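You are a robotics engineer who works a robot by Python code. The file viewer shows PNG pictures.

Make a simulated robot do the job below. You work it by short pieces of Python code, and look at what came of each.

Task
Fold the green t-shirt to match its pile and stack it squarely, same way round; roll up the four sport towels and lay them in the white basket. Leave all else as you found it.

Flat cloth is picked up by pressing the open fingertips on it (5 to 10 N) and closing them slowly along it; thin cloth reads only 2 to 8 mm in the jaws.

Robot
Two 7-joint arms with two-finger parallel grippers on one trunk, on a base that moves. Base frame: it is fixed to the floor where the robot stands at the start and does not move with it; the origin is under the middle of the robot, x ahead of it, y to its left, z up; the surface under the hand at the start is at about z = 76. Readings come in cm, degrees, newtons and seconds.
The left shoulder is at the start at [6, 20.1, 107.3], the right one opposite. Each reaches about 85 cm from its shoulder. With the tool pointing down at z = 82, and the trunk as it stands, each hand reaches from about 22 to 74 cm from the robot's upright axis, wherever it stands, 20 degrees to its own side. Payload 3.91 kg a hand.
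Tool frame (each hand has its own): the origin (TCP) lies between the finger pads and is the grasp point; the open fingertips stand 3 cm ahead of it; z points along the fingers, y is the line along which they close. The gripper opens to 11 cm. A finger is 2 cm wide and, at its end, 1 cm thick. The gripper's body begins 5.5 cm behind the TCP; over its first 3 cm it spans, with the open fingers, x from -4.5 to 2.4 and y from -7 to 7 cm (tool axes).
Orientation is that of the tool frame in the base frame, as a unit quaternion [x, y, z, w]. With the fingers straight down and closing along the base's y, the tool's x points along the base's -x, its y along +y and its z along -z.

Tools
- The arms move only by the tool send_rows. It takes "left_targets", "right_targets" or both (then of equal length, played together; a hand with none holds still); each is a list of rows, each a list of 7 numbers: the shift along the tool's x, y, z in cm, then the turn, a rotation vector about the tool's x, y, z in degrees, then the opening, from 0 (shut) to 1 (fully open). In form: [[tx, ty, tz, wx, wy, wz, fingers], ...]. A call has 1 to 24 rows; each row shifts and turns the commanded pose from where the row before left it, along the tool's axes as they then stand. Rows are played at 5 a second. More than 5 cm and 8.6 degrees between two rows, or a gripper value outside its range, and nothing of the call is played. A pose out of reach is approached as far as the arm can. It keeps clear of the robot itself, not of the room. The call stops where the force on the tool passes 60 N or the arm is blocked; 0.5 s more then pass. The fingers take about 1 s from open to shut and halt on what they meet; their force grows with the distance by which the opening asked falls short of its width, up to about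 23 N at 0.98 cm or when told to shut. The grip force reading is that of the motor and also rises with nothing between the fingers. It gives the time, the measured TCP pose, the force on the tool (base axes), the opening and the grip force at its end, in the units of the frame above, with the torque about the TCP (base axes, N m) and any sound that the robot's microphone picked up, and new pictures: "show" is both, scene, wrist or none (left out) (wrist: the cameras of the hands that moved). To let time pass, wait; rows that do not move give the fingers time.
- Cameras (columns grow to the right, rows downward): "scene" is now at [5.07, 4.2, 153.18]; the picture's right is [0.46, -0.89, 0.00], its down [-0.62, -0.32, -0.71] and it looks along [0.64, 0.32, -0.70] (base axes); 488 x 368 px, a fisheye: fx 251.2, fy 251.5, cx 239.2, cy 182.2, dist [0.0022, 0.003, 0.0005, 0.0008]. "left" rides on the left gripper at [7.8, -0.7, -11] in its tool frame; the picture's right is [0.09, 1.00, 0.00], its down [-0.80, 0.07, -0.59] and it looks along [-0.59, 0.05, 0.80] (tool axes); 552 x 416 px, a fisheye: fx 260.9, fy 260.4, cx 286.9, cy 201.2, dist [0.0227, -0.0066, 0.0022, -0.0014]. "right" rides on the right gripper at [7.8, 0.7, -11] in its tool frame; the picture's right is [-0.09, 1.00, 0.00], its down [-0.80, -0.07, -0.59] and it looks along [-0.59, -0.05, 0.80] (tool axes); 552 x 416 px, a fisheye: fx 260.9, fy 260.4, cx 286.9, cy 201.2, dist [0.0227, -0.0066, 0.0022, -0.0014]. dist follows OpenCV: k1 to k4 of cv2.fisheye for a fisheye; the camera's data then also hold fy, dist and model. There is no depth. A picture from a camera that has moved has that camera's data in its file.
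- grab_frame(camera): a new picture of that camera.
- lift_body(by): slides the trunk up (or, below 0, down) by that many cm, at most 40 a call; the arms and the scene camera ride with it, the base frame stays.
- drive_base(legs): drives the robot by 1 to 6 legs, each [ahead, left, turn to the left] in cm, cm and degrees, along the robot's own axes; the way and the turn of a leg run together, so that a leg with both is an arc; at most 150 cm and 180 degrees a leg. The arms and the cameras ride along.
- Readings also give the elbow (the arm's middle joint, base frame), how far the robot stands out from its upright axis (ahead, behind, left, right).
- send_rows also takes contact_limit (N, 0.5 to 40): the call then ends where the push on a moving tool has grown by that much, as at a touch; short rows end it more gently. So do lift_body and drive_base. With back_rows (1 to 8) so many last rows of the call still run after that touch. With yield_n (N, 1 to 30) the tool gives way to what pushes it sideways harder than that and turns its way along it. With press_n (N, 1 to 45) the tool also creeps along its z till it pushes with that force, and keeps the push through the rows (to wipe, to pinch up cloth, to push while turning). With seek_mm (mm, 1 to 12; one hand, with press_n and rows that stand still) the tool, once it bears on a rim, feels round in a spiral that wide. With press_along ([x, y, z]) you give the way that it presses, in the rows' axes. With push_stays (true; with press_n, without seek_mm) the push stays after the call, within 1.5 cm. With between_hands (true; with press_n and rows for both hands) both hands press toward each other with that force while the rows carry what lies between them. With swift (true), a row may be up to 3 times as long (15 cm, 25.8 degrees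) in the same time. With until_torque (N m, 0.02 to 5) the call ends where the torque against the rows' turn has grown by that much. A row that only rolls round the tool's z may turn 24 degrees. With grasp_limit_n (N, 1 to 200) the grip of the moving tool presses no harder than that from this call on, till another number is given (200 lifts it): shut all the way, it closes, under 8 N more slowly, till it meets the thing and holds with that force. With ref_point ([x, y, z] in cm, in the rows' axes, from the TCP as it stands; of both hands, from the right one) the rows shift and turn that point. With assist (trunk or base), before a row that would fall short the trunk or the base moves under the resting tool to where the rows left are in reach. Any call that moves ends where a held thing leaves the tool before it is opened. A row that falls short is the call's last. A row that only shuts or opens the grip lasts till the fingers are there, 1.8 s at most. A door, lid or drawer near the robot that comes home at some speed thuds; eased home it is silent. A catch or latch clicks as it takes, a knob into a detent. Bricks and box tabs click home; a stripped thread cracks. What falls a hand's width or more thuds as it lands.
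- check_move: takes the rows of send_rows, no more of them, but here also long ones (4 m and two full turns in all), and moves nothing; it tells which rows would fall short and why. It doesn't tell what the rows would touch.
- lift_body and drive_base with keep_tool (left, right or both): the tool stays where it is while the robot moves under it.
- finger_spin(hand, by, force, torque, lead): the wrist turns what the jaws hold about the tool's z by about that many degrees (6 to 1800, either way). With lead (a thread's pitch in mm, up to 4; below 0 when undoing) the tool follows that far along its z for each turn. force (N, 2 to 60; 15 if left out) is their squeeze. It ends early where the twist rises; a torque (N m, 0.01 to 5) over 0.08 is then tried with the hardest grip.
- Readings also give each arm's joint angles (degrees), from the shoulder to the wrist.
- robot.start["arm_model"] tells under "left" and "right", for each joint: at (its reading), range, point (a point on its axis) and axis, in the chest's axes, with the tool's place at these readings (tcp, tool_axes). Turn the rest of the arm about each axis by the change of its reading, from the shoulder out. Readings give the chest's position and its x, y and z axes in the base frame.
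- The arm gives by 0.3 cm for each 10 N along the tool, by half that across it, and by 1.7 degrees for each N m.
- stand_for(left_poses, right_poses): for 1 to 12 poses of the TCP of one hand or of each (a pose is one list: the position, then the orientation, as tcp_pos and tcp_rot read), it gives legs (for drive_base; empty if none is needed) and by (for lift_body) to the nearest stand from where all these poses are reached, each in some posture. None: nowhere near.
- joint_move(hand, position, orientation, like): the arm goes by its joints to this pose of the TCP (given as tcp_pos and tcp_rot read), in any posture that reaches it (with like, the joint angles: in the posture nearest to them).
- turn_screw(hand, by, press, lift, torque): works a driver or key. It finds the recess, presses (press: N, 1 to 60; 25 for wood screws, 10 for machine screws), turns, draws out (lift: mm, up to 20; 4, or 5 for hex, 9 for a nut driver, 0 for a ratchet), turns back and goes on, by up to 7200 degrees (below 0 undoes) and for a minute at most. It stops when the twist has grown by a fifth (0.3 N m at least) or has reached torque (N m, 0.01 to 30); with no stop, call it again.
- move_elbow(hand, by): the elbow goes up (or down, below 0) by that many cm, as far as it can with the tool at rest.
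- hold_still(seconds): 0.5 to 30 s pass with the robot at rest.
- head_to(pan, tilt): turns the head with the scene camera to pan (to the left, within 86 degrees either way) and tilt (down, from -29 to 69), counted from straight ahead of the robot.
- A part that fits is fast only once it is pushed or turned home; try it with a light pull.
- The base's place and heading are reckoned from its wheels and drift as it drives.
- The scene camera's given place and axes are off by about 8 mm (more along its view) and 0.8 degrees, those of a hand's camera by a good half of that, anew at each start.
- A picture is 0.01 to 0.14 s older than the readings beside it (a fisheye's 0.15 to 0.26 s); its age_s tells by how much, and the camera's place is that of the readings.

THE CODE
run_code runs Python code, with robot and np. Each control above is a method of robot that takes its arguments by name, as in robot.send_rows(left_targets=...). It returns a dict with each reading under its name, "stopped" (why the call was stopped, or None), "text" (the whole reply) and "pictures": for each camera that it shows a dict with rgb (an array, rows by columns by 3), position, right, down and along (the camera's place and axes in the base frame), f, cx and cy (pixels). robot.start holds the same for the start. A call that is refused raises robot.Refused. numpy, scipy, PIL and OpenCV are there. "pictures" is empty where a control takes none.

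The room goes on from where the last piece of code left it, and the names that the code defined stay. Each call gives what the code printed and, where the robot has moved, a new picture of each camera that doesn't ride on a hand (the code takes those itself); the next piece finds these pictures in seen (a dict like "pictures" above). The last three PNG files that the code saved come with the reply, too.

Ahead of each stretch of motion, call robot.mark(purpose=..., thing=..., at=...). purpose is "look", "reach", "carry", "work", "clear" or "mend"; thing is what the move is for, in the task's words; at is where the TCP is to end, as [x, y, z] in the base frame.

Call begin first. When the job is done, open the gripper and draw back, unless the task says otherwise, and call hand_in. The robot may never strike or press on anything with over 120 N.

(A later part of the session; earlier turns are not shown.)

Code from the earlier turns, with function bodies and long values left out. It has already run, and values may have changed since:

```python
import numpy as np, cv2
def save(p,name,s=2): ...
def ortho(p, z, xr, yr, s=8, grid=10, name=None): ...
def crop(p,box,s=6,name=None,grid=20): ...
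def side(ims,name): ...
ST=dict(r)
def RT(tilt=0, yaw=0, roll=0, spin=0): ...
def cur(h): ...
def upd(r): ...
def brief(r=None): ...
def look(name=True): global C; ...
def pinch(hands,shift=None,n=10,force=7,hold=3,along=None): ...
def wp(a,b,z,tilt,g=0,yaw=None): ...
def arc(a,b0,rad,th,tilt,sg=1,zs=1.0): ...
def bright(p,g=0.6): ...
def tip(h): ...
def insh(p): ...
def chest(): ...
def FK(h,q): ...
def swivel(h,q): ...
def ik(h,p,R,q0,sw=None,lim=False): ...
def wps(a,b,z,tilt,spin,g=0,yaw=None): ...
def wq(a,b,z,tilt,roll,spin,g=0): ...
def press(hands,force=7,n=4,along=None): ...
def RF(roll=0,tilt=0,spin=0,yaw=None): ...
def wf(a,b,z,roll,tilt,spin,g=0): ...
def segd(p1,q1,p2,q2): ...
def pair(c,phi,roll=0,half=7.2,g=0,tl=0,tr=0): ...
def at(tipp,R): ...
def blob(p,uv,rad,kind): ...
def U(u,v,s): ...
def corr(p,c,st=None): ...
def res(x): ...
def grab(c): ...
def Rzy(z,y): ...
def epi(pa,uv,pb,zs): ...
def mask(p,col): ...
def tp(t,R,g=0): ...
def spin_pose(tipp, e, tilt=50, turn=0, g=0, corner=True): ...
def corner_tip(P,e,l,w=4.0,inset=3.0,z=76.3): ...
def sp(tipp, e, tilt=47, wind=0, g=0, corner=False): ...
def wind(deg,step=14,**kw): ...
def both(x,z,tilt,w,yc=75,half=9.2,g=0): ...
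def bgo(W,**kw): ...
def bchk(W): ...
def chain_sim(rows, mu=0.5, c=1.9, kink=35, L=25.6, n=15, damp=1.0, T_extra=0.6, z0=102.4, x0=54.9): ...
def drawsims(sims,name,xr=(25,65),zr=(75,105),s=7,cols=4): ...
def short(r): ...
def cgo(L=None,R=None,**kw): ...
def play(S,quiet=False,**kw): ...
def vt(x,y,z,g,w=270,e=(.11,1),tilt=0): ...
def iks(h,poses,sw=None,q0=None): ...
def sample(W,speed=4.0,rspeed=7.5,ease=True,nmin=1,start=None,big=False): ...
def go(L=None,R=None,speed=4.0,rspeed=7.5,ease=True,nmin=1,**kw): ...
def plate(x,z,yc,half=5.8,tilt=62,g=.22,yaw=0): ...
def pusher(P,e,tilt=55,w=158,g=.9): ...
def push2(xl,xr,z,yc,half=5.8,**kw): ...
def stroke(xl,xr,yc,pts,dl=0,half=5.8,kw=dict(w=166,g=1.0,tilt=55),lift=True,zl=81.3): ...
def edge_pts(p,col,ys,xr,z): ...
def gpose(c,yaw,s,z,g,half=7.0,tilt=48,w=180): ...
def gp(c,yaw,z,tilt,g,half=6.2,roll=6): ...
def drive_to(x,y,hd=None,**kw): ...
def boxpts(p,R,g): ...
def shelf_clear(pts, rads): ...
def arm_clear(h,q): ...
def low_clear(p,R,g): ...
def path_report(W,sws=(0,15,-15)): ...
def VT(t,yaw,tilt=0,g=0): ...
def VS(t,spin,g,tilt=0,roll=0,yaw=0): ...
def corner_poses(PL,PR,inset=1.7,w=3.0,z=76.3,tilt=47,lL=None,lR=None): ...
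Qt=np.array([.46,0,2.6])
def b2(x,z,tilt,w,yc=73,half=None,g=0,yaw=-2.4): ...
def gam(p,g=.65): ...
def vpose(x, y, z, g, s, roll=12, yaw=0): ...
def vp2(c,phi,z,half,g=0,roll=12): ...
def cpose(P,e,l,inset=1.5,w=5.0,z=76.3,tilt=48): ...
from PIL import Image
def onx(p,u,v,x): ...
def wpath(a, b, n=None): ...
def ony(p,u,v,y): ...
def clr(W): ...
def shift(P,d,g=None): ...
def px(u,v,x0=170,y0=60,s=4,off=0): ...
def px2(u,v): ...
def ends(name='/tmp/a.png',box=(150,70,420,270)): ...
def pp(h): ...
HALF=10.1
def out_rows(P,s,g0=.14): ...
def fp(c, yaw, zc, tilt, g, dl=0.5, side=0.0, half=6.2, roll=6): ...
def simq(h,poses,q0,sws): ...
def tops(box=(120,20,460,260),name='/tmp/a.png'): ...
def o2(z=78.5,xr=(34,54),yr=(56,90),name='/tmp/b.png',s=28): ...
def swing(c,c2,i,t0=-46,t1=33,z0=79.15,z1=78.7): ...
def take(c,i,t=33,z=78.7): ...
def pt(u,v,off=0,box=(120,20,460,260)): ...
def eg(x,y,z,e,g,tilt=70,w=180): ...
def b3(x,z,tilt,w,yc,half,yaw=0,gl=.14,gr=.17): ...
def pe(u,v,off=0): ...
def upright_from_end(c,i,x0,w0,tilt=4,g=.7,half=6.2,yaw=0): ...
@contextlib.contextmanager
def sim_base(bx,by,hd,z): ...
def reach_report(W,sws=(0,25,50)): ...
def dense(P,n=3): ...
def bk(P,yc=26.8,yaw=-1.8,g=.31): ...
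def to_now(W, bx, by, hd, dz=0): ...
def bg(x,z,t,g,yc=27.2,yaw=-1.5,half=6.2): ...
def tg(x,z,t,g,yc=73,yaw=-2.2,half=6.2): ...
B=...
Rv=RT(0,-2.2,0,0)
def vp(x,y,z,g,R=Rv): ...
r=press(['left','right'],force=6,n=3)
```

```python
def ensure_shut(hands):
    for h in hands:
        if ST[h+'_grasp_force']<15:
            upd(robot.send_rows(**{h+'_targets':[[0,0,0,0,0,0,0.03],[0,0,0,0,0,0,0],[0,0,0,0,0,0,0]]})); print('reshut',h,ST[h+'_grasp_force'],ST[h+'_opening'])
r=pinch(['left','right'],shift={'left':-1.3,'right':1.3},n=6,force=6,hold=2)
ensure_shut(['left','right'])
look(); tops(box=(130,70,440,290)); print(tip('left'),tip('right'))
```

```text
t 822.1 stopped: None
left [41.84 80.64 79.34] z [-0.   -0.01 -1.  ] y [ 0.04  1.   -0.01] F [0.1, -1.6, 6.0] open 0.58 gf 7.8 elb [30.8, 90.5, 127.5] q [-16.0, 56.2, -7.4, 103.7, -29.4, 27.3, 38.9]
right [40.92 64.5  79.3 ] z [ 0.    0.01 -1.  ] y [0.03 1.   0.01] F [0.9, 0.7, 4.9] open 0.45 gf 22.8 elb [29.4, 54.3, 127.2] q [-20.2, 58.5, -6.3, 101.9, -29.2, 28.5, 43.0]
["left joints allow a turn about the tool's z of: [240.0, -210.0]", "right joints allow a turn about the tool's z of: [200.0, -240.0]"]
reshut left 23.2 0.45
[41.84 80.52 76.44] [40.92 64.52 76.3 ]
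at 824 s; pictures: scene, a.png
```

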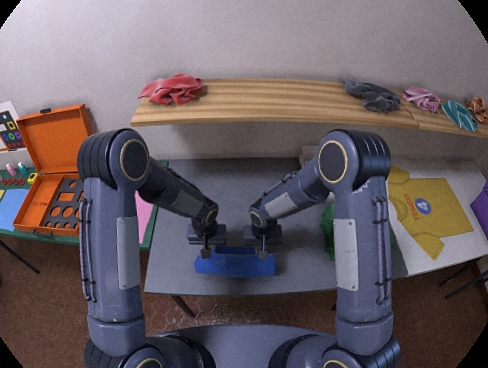

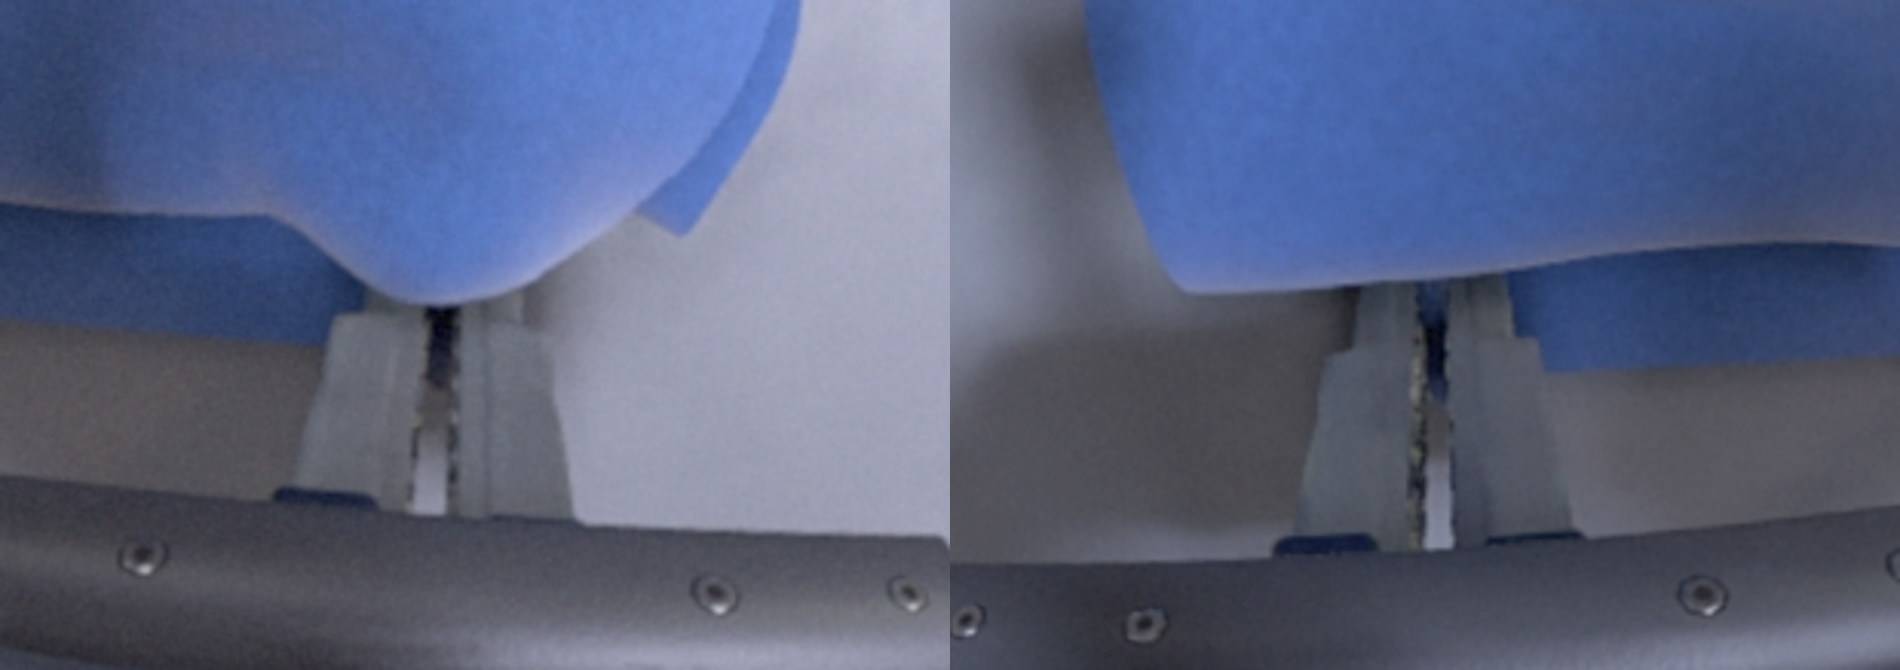

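```python
def hv(x,z,t,g=0,yc=72.6,half=8.0,yaw=-3):
    R=RT(t,yaw,0,0); a=np.radians(yaw); u=np.array([-np.sin(a),np.cos(a),0]); c=np.array([x,yc,z])
    return (at(c+half*u,R),R,g),(at(c-half*u,R),R,g)
robot.mark(purpose='mend',thing='blue towel: let it unroll and lay it flat',at=[43,80.5,118])
W=[hv(44,80,6),hv(48,91,22),hv(47,105,38),hv(43,116.5,45)]
r=bgo(W,speed=3.5,rspeed=7)
look()
side([Image.fromarray(gam(C['left'])['rgb']).resize((828,624),Image.LANCZOS),Image.fromarray(gam(C['right'])['rgb']).resize((828,624),Image.LANCZOS)],'/tmp/a.png')
crop(gam(C['scene']),(150,110,320,300),5,'/tmp/b.png',grid=0)
```

```text
t 827.3 stopped: None
left [ 41.18  80.57 118.33] z [ 0.71 -0.03 -0.71] y [0.05 1.   0.01] F [1.2, 0.9, -0.2] open 0.45 gf 22.3 elb [4.9, 102.8, 139.3] q [-64.2, 2.3, -26.4, 112.9, -54.3, 48.4, 60.3]
right [ 40.37  64.75 118.43] z [ 0.71 -0.04 -0.7 ] y [ 0.05  1.   -0.  ] F [0.3, 1.9, 1.0] open 0.45 gf 22.8 elb [3.5, 44.8, 140.2] q [-70.9, 8.1, -29.3, 110.1, -53.3, 50.1, 66.3]
["left joints allow a turn about the tool's z of: [230.0, -110.0]", "right joints allow a turn about the tool's z of: [110.0, -240.0]"]
at 830 s; pictures: scene, a.png, b.png
```

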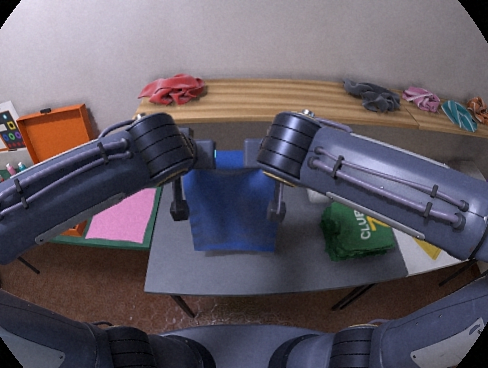

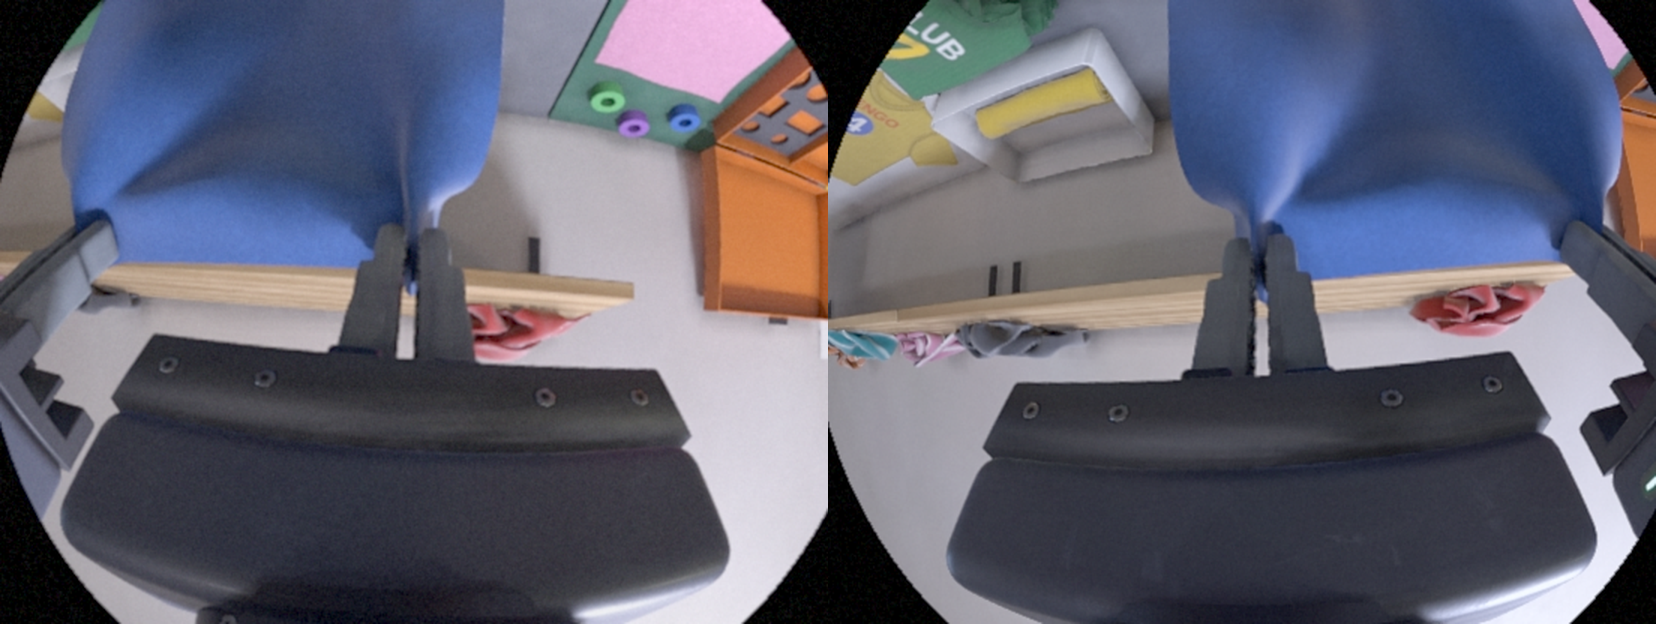

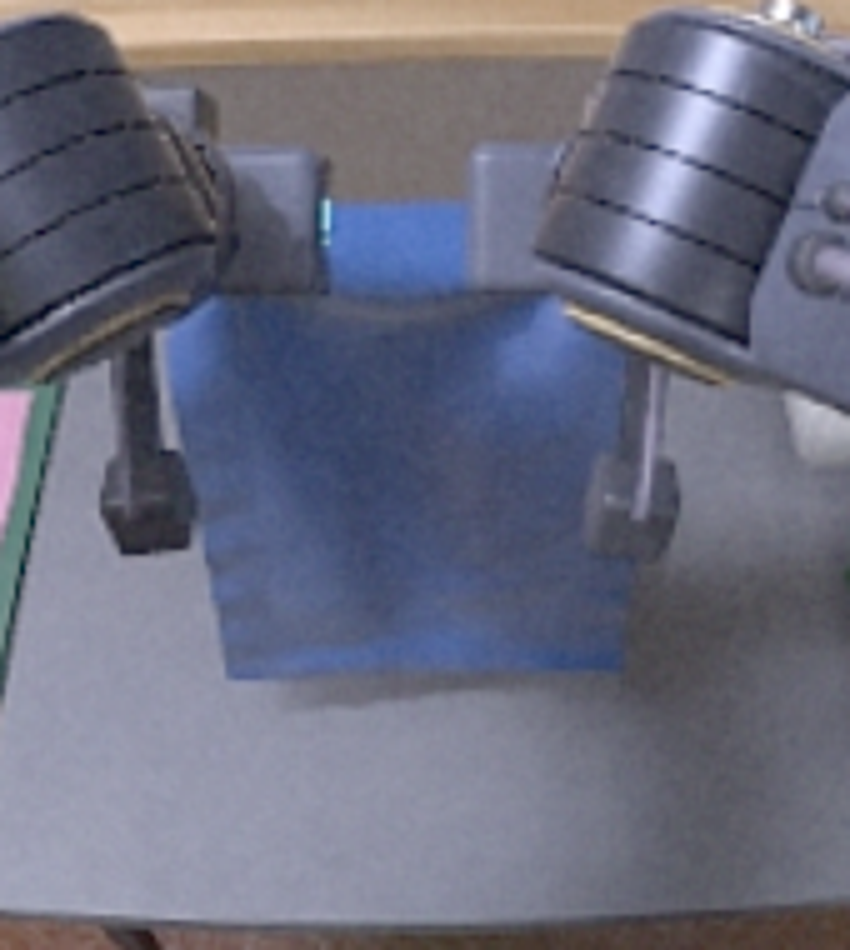

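```python
W=[hv(45.5,112.5,45),hv(52.5,103.5,45),hv(59.5,95,44),hv(66.5,86.5,42),hv(72.5,79.8,37),hv(75,77.4,32)]
reach_report(W,(0,25)); clr(W[-2:])
r=bgo(W,speed=3.6,rspeed=7)
look()
ortho(C['scene'],76.4,(26,82),(52,94),17,5,'/tmp/b.png'); tops(box=(100,0,480,270))
```

```text
left [(0, np.float64(7.0), np.float64(0.0), 41), (25, np.float64(7.2), np.float64(0.0), 41)]
   right [(0, np.float64(7.5), np.float64(0.0), 35), (25, np.float64(7.6), np.float64(0.0), 35)]
[83.2, 83.2] [19.8, 19.8]
[82.1, 82.1] [22.0, 22.0]
t 834.5 stopped: None
left [73.83 80.66 79.89] z [ 0.53 -0.03 -0.85] y [ 0.06  1.   -0.  ] F [1.0, -0.9, 0.0] open 0.45 gf 22.3 elb [37.3, 92.1, 112.2] q [-1.3, 81.4, 9.7, 42.7, -53.9, 32.5, 33.9]
right [72.96 64.59 79.9 ] z [ 0.53 -0.02 -0.85] y [0.05 1.   0.  ] F [0.7, 3.8, 1.1] open 0.45 gf 22.5 elb [35.7, 55.2, 111.4] q [-9.4, 85.8, 3.7, 36.9, -47.8, 35.4, 38.3]
["left joints allow a turn about the tool's z of: [210.0, -180.0]", "right joints allow a turn about the tool's z of: [150.0, -210.0]"]
at 835 s; pictures: scene, b.png, a.png
```

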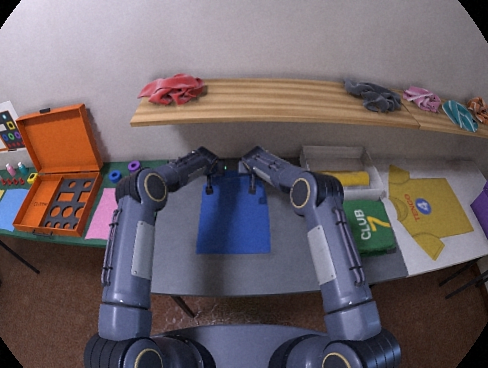

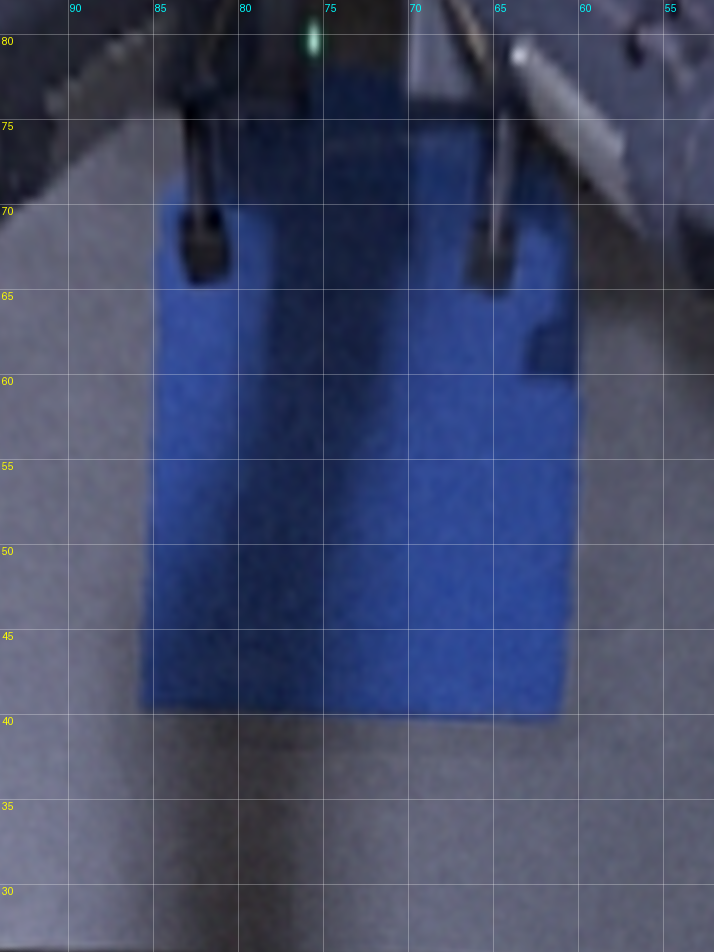

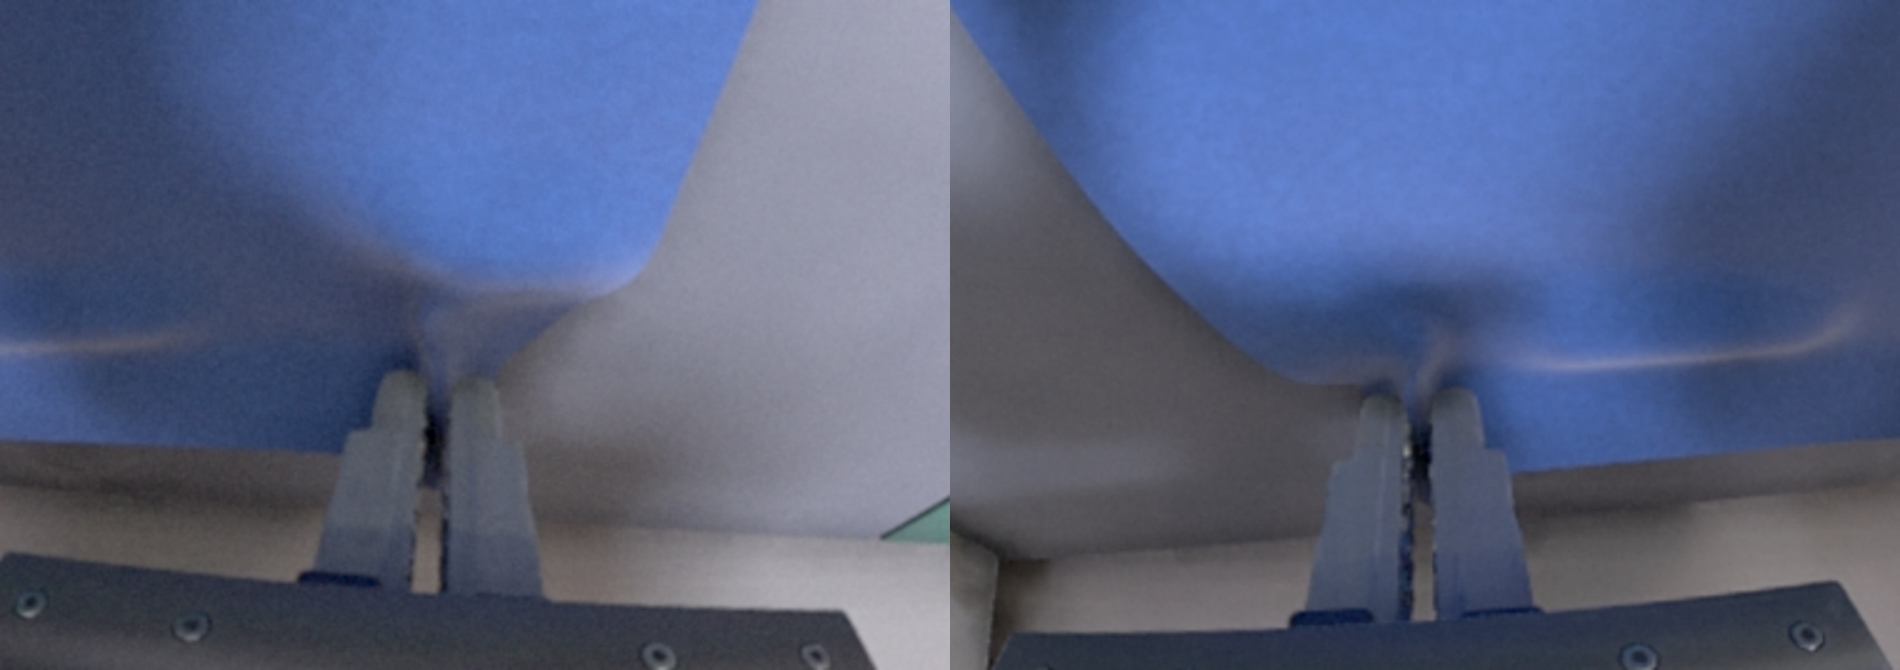

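```python
look()
brief()
```

```text
t 834.5 stopped: None
left [73.83 80.66 79.89] z [ 0.53 -0.03 -0.85] y [ 0.06  1.   -0.  ] F [1.0, -0.9, 0.0] open 0.45 gf 22.3 elb [37.3, 92.1, 112.2] q [-1.3, 81.4, 9.7, 42.7, -53.9, 32.5, 33.9]
right [72.96 64.59 79.9 ] z [ 0.53 -0.02 -0.85] y [0.05 1.   0.  ] F [0.7, 3.8, 1.1] open 0.45 gf 22.5 elb [35.7, 55.2, 111.4] q [-9.4, 85.8, 3.7, 36.9, -47.8, 35.4, 38.3]
["left joints allow a turn about the tool's z of: [210.0, -180.0]", "right joints allow a turn about the tool's z of: [150.0, -210.0]"]
at 835 s; pictures: none, as the robot has not moved
```

```python
save(C['scene']['rgb'],'s.png') if False else None
```

```text
at 835 s; pictures: none, as the robot has not moved
```

```python
save(C['scene'],'/tmp/s.png',3)
ortho(gam(C['scene']),76.3,(26,84),(50,98),18,5,'/tmp/o.png')
side([Image.fromarray(gam(C['left'])['rgb']),Image.fromarray(gam(C['right'])['rgb'])],'/tmp/h.png')
print(Qt,HALF)
```

```text
[0.46 0.   2.6 ] 10.1
at 835 s; pictures: s.png, o.png, h.png
```

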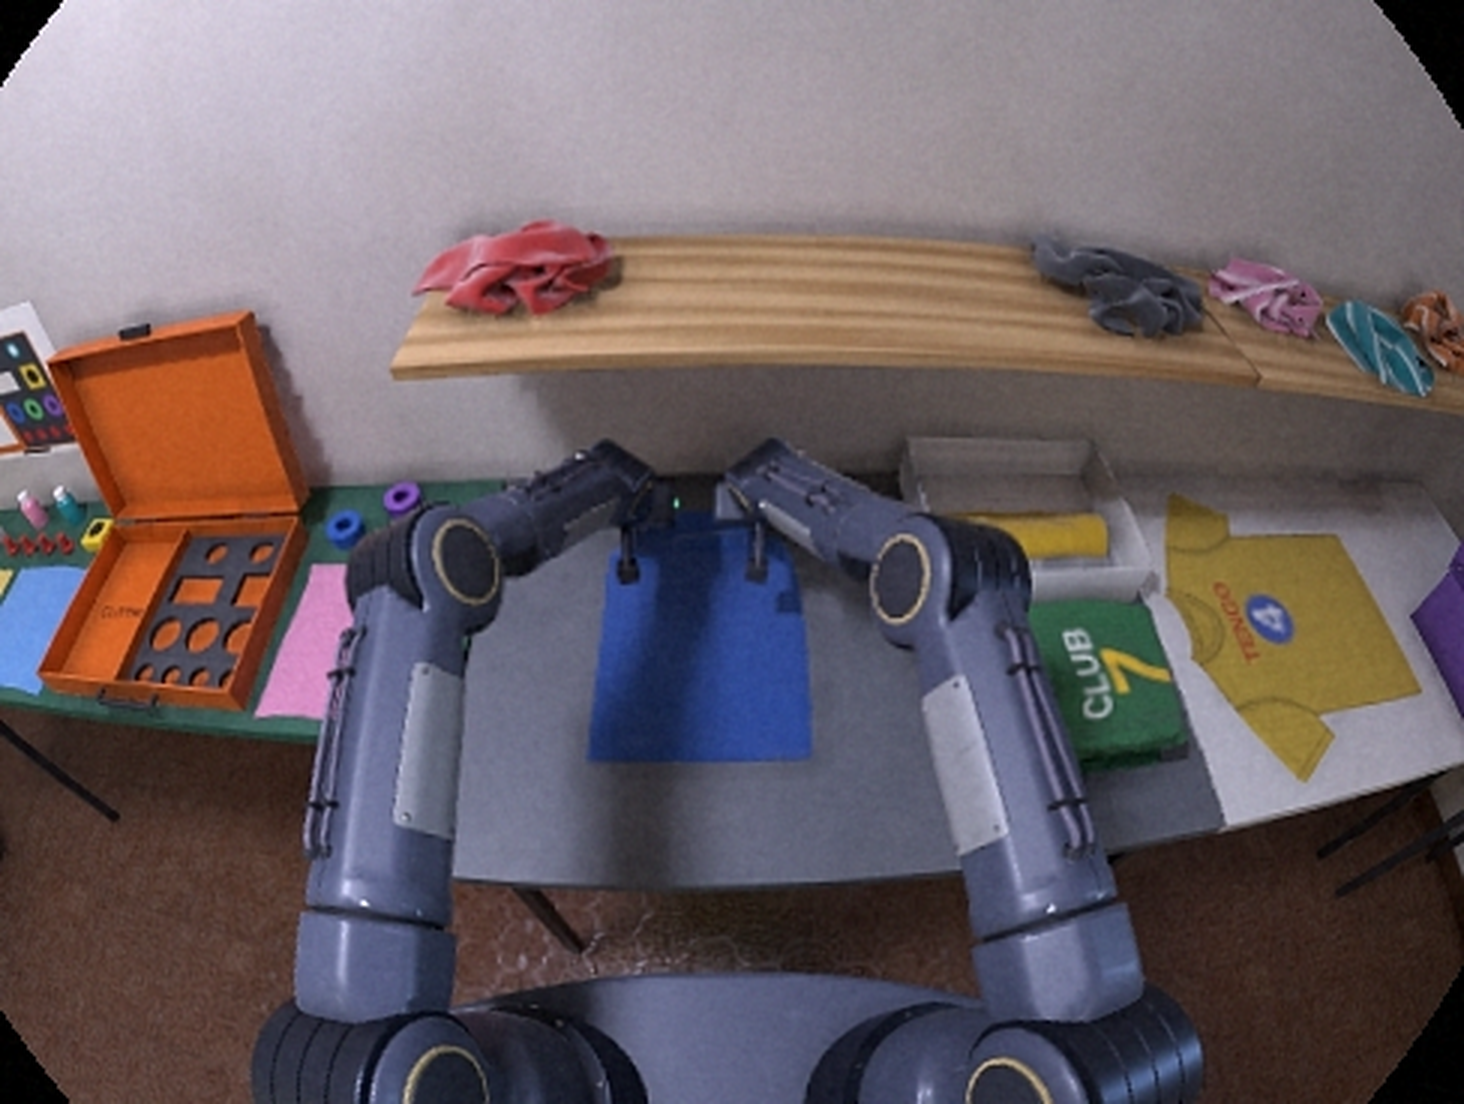

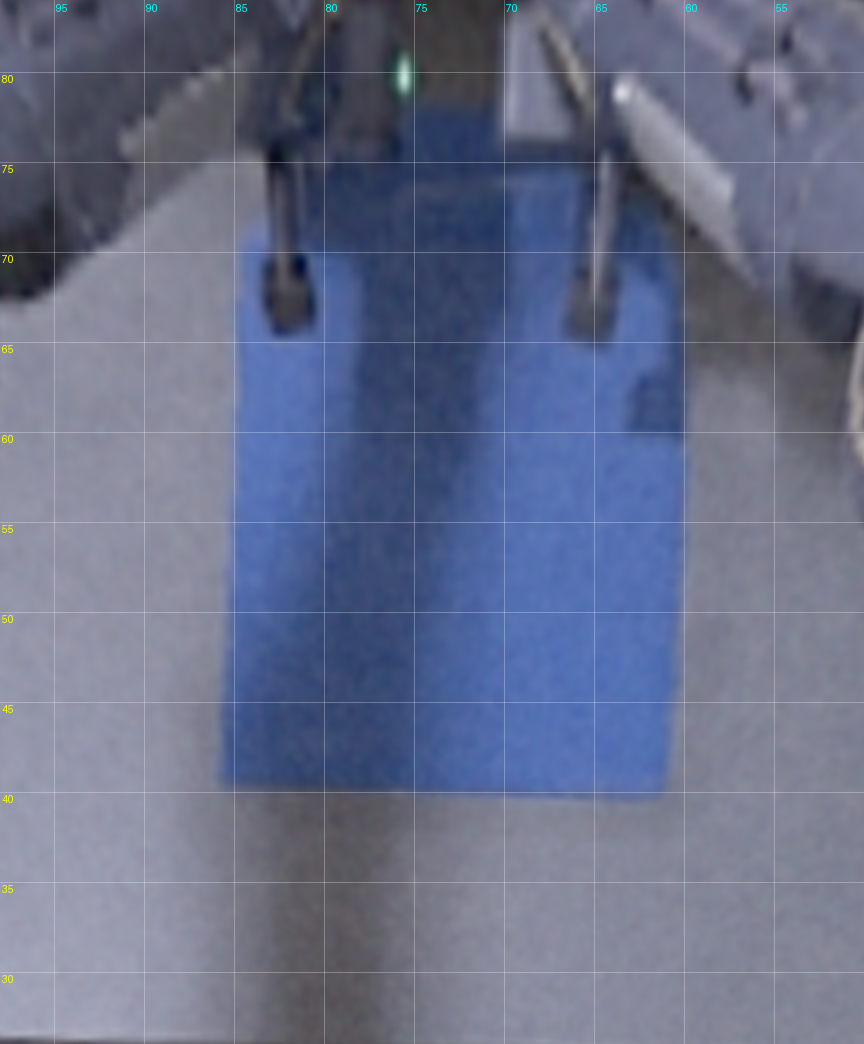

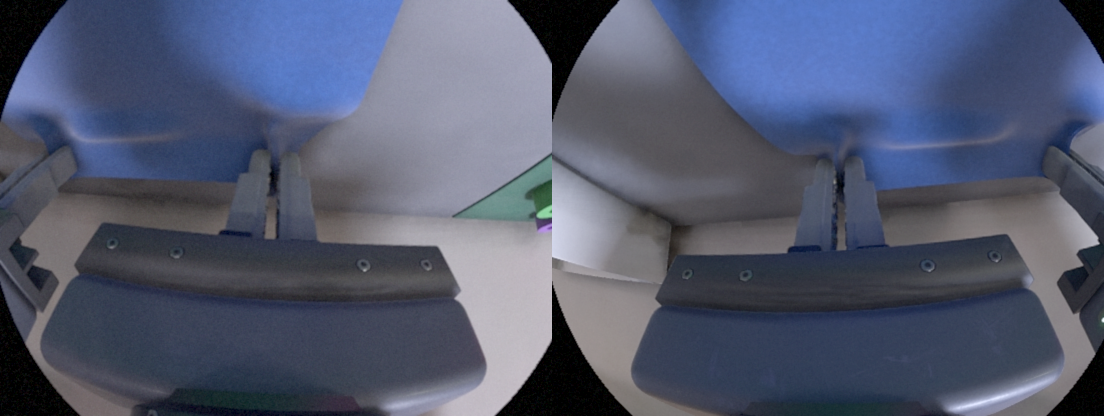

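```python
PL=np.array([41.0,85.8]);PR=np.array([40.2,61.2])
eL=np.array([-.03,-1.]);eR=np.array([.03,1.]); lw=np.array([1,-.03])
cl=cpose(PL,eL,lw,1.5,5.0);cr=cpose(PR,eR,lw,1.5,5.0)
robot.mark(purpose='clear',thing='blue sport towel',at=[70,72.6,86])
W=[hv(75,77.4,32,.2),hv(75,77.6,32,.33),hv(74.3,80.5,33,.36),hv(68,84,32,.4,half=9)]
W2=[(shift(cl,(5,-.5,7)),shift(cr,(5,.5,7))),(shift(cl,(0,0,2.5)),shift(cr,(0,0,2.5)))]
print(bchk(W+W2) if 'bchk' in globals() else '')
```

```text
every row is in reach
{'stopped': None, 'text': 'every row is in reach', 'every row is in reach': '', 'pictures': {}}
at 835 s; pictures: scene
```

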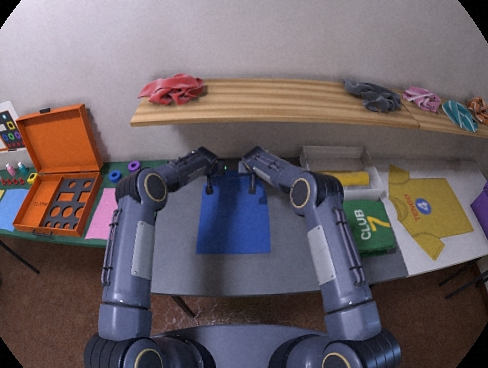

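```python
bgo(W[:2],nmin=4,ease=False)
robot.mark(purpose='reach',thing='blue sport towel',at=[44,84,79])
bgo(W[2:]+W2)
look(); ends('/tmp/a.png',(100,20,460,290)); ortho(gam(C['scene']),76.3,(26,84),(50,98),16,5,'/tmp/o.png')
o2(76.3,(34,54),(56,90))
```

```text
t 835.7 stopped: None
left [73.92 80.71 80.06] z [ 0.52 -0.02 -0.85] y [0.06 1.   0.01] F [1.0, 1.0, -0.2] open 3.65 gf 0.0 elb [37.3, 92.0, 112.1] q [-1.4, 81.7, 10.1, 41.6, -53.5, 34.0, 32.9]
right [73.   64.65 80.11] z [ 0.53 -0.03 -0.85] y [ 0.05  1.   -0.01] F [0.5, 1.2, 1.1] open 3.65 gf 0.0 elb [35.6, 55.3, 111.5] q [-9.8, 85.9, 3.6, 36.4, -47.8, 36.1, 38.1]
["left joints allow a turn about the tool's z of: [210.0, -170.0]", "right joints allow a turn about the tool's z of: [150.0, -210.0]"]
t 839.9 stopped: None
left [43.96 85.66 81.48] z [-0.02 -0.75 -0.67] y [ 1.   -0.02  0.  ] F [-2.4, 1.8, -0.2] open 5.06 gf 0.1 elb [21.5, 120.9, 103.2] q [60.2, 79.2, 64.1, 97.7, -51.6, 50.4, -73.2]
right [43.19 61.06 81.54] z [ 0.03  0.74 -0.67] y [-1.    0.04 -0.  ] F [0.2, 0.2, -0.1] open 4.93 gf 0.1 elb [21.3, 24.4, 103.7] q [52.8, 79.9, 61.3, 98.9, -53.9, 44.9, -66.8]
["left joints allow a turn about the tool's z of: [110.0, -320.0]", "right joints allow a turn about the tool's z of: [320.0, -110.0]"]
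at 840 s; pictures: scene, a.png, o.png, b.png
```

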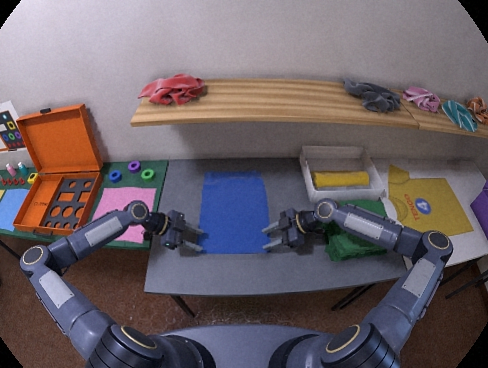

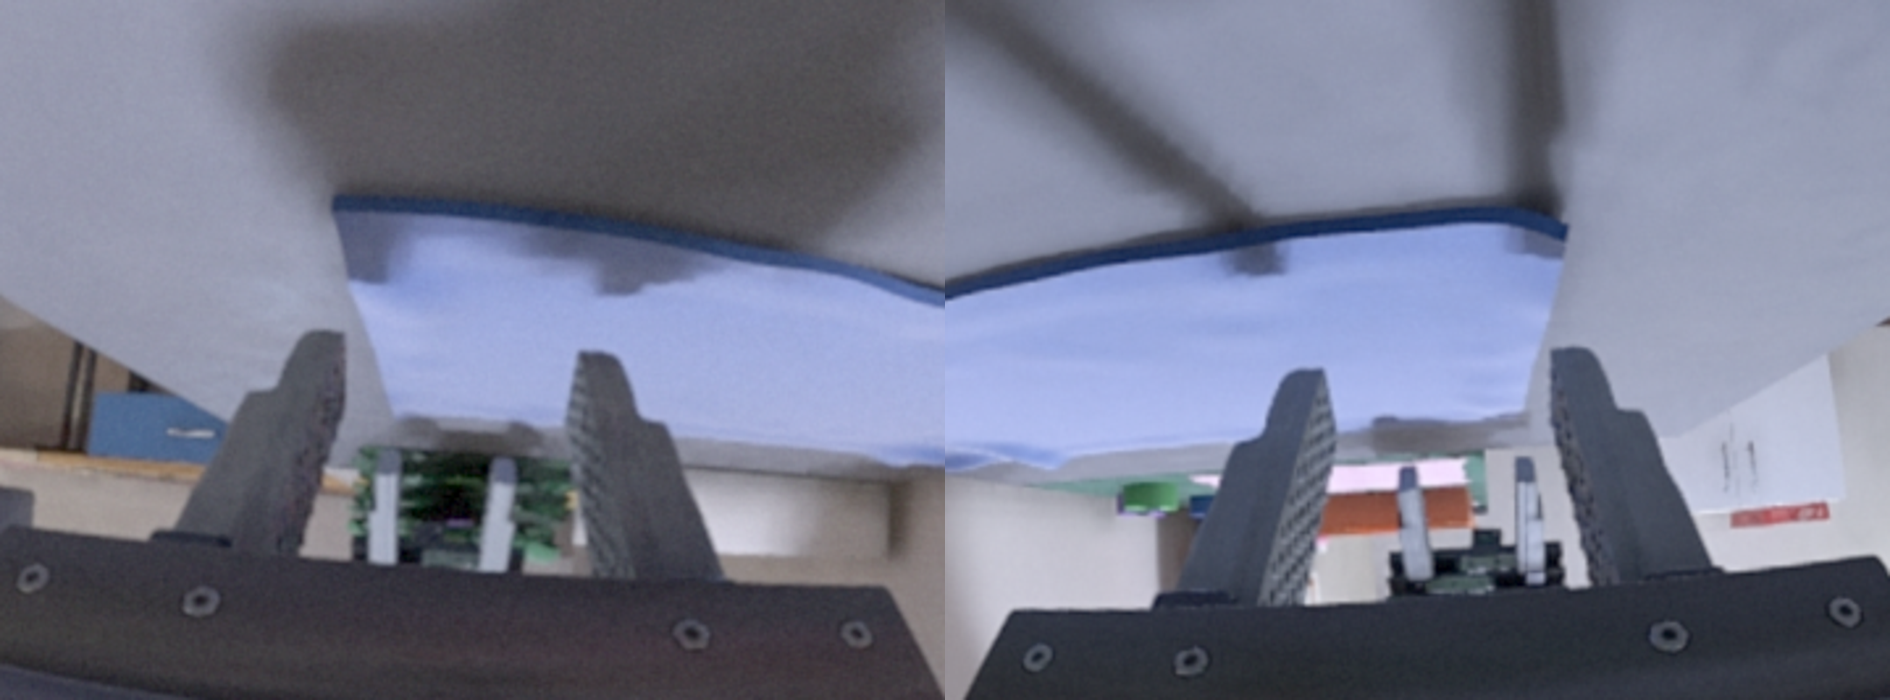

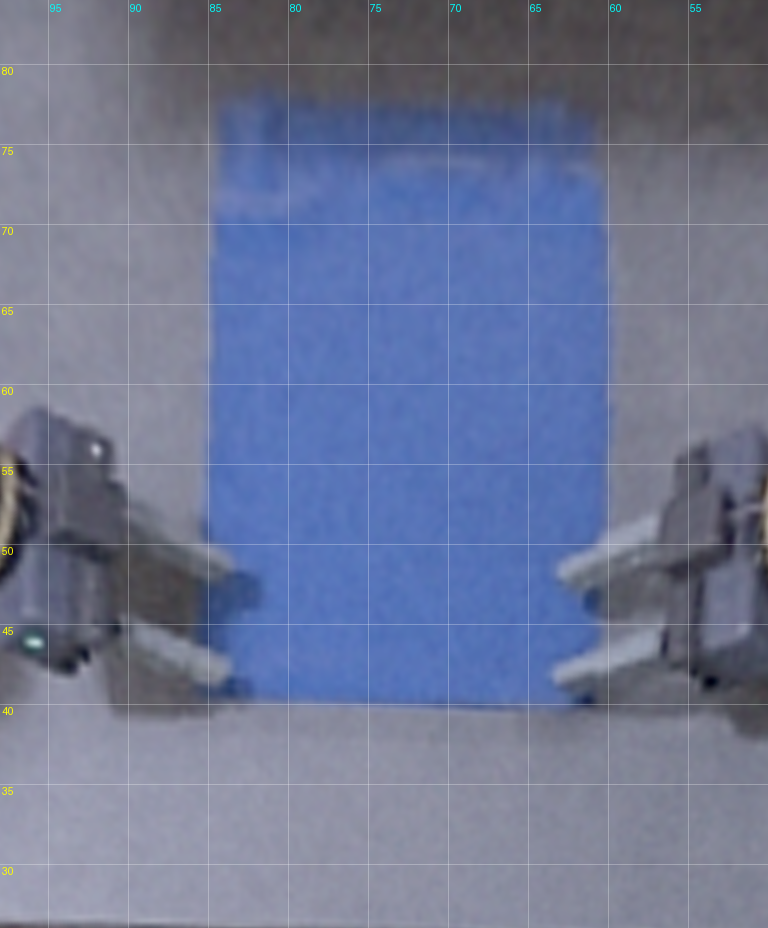

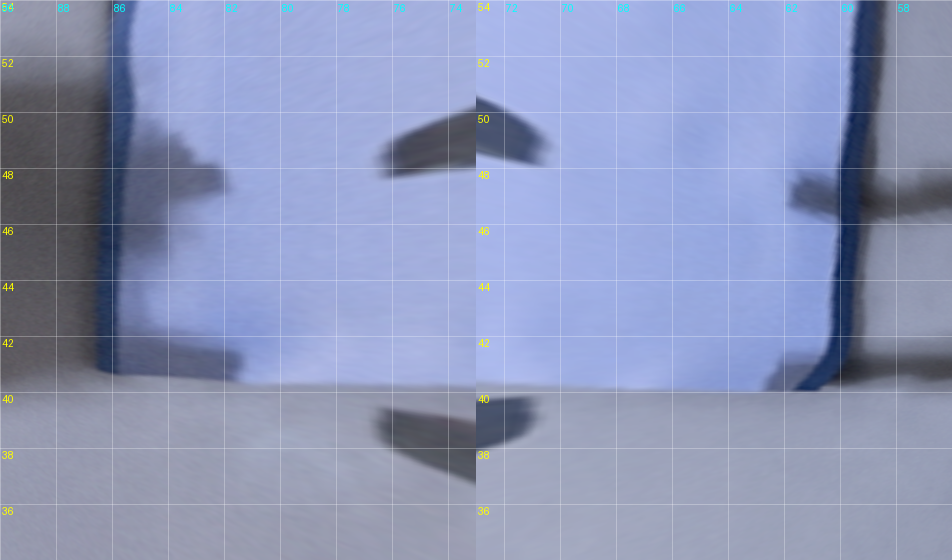

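```python
PL=np.array([40.55,85.95]);PR=np.array([40.05,60.7])
eL=np.array([-.025,-1.]);eR=np.array([.025,1.]); lw=np.array([1,-.025])
cl=cpose(PL,eL,lw,1.55,5.0,76.5);cr=cpose(PR,eR,lw,1.55,5.0,76.5)
robot.mark(purpose='reach',thing='blue sport towel',at=[float(x) for x in cl[0]])
bgo([(cl,cr)],speed=1.2)
r=press(['left','right']); brief(r)
r=pinch(['left','right']); ensure_shut(['left','right'])
look(); ends('/tmp/a.png')
for h in ('left','right'):
    p,R,g=cur(h); print(h,p+R.apply(Qt))
```

```text
t 842.1 stopped: None
left [43.66 85.97 79.23] z [-0.02 -0.74 -0.67] y [ 1.   -0.02 -0.  ] F [-2.4, 1.8, -0.1] open 4.96 gf 0.0 elb [21.4, 120.8, 102.2] q [60.6, 81.0, 62.0, 96.6, -52.7, 49.6, -75.0]
right [43.16 60.61 79.18] z [ 0.01  0.74 -0.67] y [-1.    0.02  0.  ] F [0.2, 0.2, 0.4] open 4.93 gf 0.2 elb [21.3, 24.6, 102.1] q [53.3, 82.6, 59.8, 96.4, -54.2, 45.7, -70.5]
["left joints allow a turn about the tool's z of: [100.0, -330.0]", "right joints allow a turn about the tool's z of: [320.0, -110.0]"]
t 843.1 stopped: None
left [43.72 86.   78.98] z [-0.02 -0.74 -0.67] y [ 1.   -0.03  0.  ] F [-3.1, 1.9, 7.5] open 4.96 gf 0.1 elb [21.4, 120.81, 101.9] q [60.6, 81.6, 61.9, 96.0, -52.6, 49.6, -75.7]
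right [43.17 60.59 78.97] z [ 0.02  0.74 -0.67] y [-1.    0.02 -0.  ] F [-0.2, -0.1, 7.3] open 4.93 gf 0.0 elb [21.2, 24.6, 101.8] q [53.4, 83.1, 59.7, 96.0, -54.1, 45.6, -71.1]
["left joints allow a turn about the tool's z of: [100.0, -330.0]", "right joints allow a turn about the tool's z of: [330.0, -110.0]"]
t 852.9 stopped: None
left [43.8  86.   78.98] z [-0.02 -0.74 -0.67] y [ 1.   -0.03  0.01] F [-0.8, 1.2, 6.8] open 0.74 gf 6.2 elb [21.4, 120.7, 101.9] q [60.5, 81.5, 61.8, 96.0, -52.5, 49.5, -76.1]
right [43.29 60.58 78.96] z [ 0.02  0.74 -0.67] y [-1.    0.02 -0.  ] F [1.8, -0.2, 6.6] open 0.74 gf 3.8 elb [21.2, 24.6, 101.9] q [53.4, 82.9, 59.6, 96.1, -54.0, 45.1, -70.9]
["left joints allow a turn about the tool's z of: [100.0, -330.0]", "right joints allow a turn about the tool's z of: [330.0, -110.0]"]
reshut left 23.4 0.42
reshut right 22.7 0.42
left [43.75 84.41 76.98]
right [43.34 62.21 76.95]
at 856 s; pictures: scene, a.png
```

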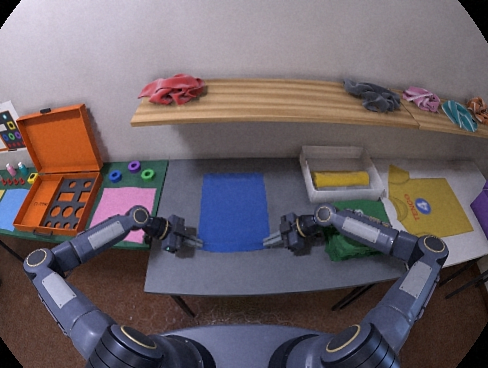

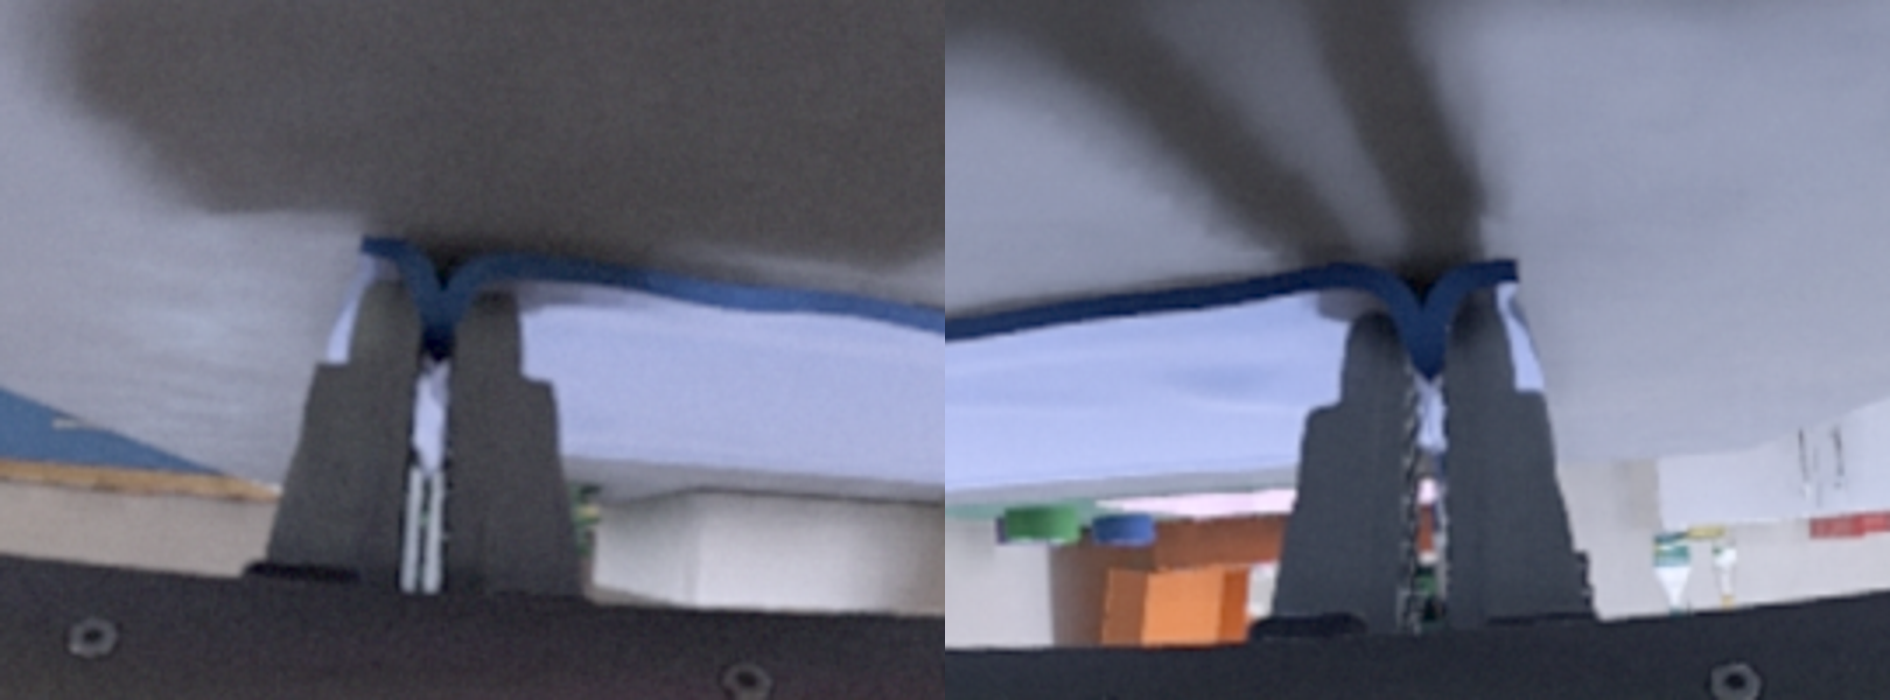

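```python
robot.mark(purpose='work',thing='blue sport towel',at=[46,86,114])
HALF=11.25; YC=73.2; YW=-1.5
W=[b2(43.7,80,50,0,YC,11.1,0,-1.1),b2(44.5,88,58,0,YC,11.15,0,-1.2),b2(45.5,101,75,0,YC,11.2,0,YW),b2(46,114,88,0,YC,11.25,0,YW)]
bgo(W)
look(); ends('/tmp/a.png')
for h in ('left','right'): print(ST[h+'_grasp_force'],ST[h+'_opening'])
```

```text
t 858.9 stopped: None
left [ 46.4   86.54 114.19] z [-0.03 -1.   -0.04] y [ 1.   -0.03 -0.01] F [-4.1, -0.3, -0.5] open 0.38 gf 23.0 elb [20.9, 121.5, 105.5] q [60.9, 74.9, 98.6, 89.9, -14.6, 64.6, -68.3]
right [ 45.74  59.65 114.21] z [ 0.02  1.   -0.04] y [-1.    0.02  0.  ] F [-0.3, 3.0, -1.2] open 0.38 gf 22.9 elb [20.3, 23.6, 104.6] q [54.6, 77.5, 98.1, 91.1, -18.3, 60.1, -65.9]
["left joints allow a turn about the tool's z of: [130.0, -290.0]", "right joints allow a turn about the tool's z of: [290.0, -130.0]"]
23.0 0.38
22.9 0.38
at 861 s; pictures: scene, a.png
```

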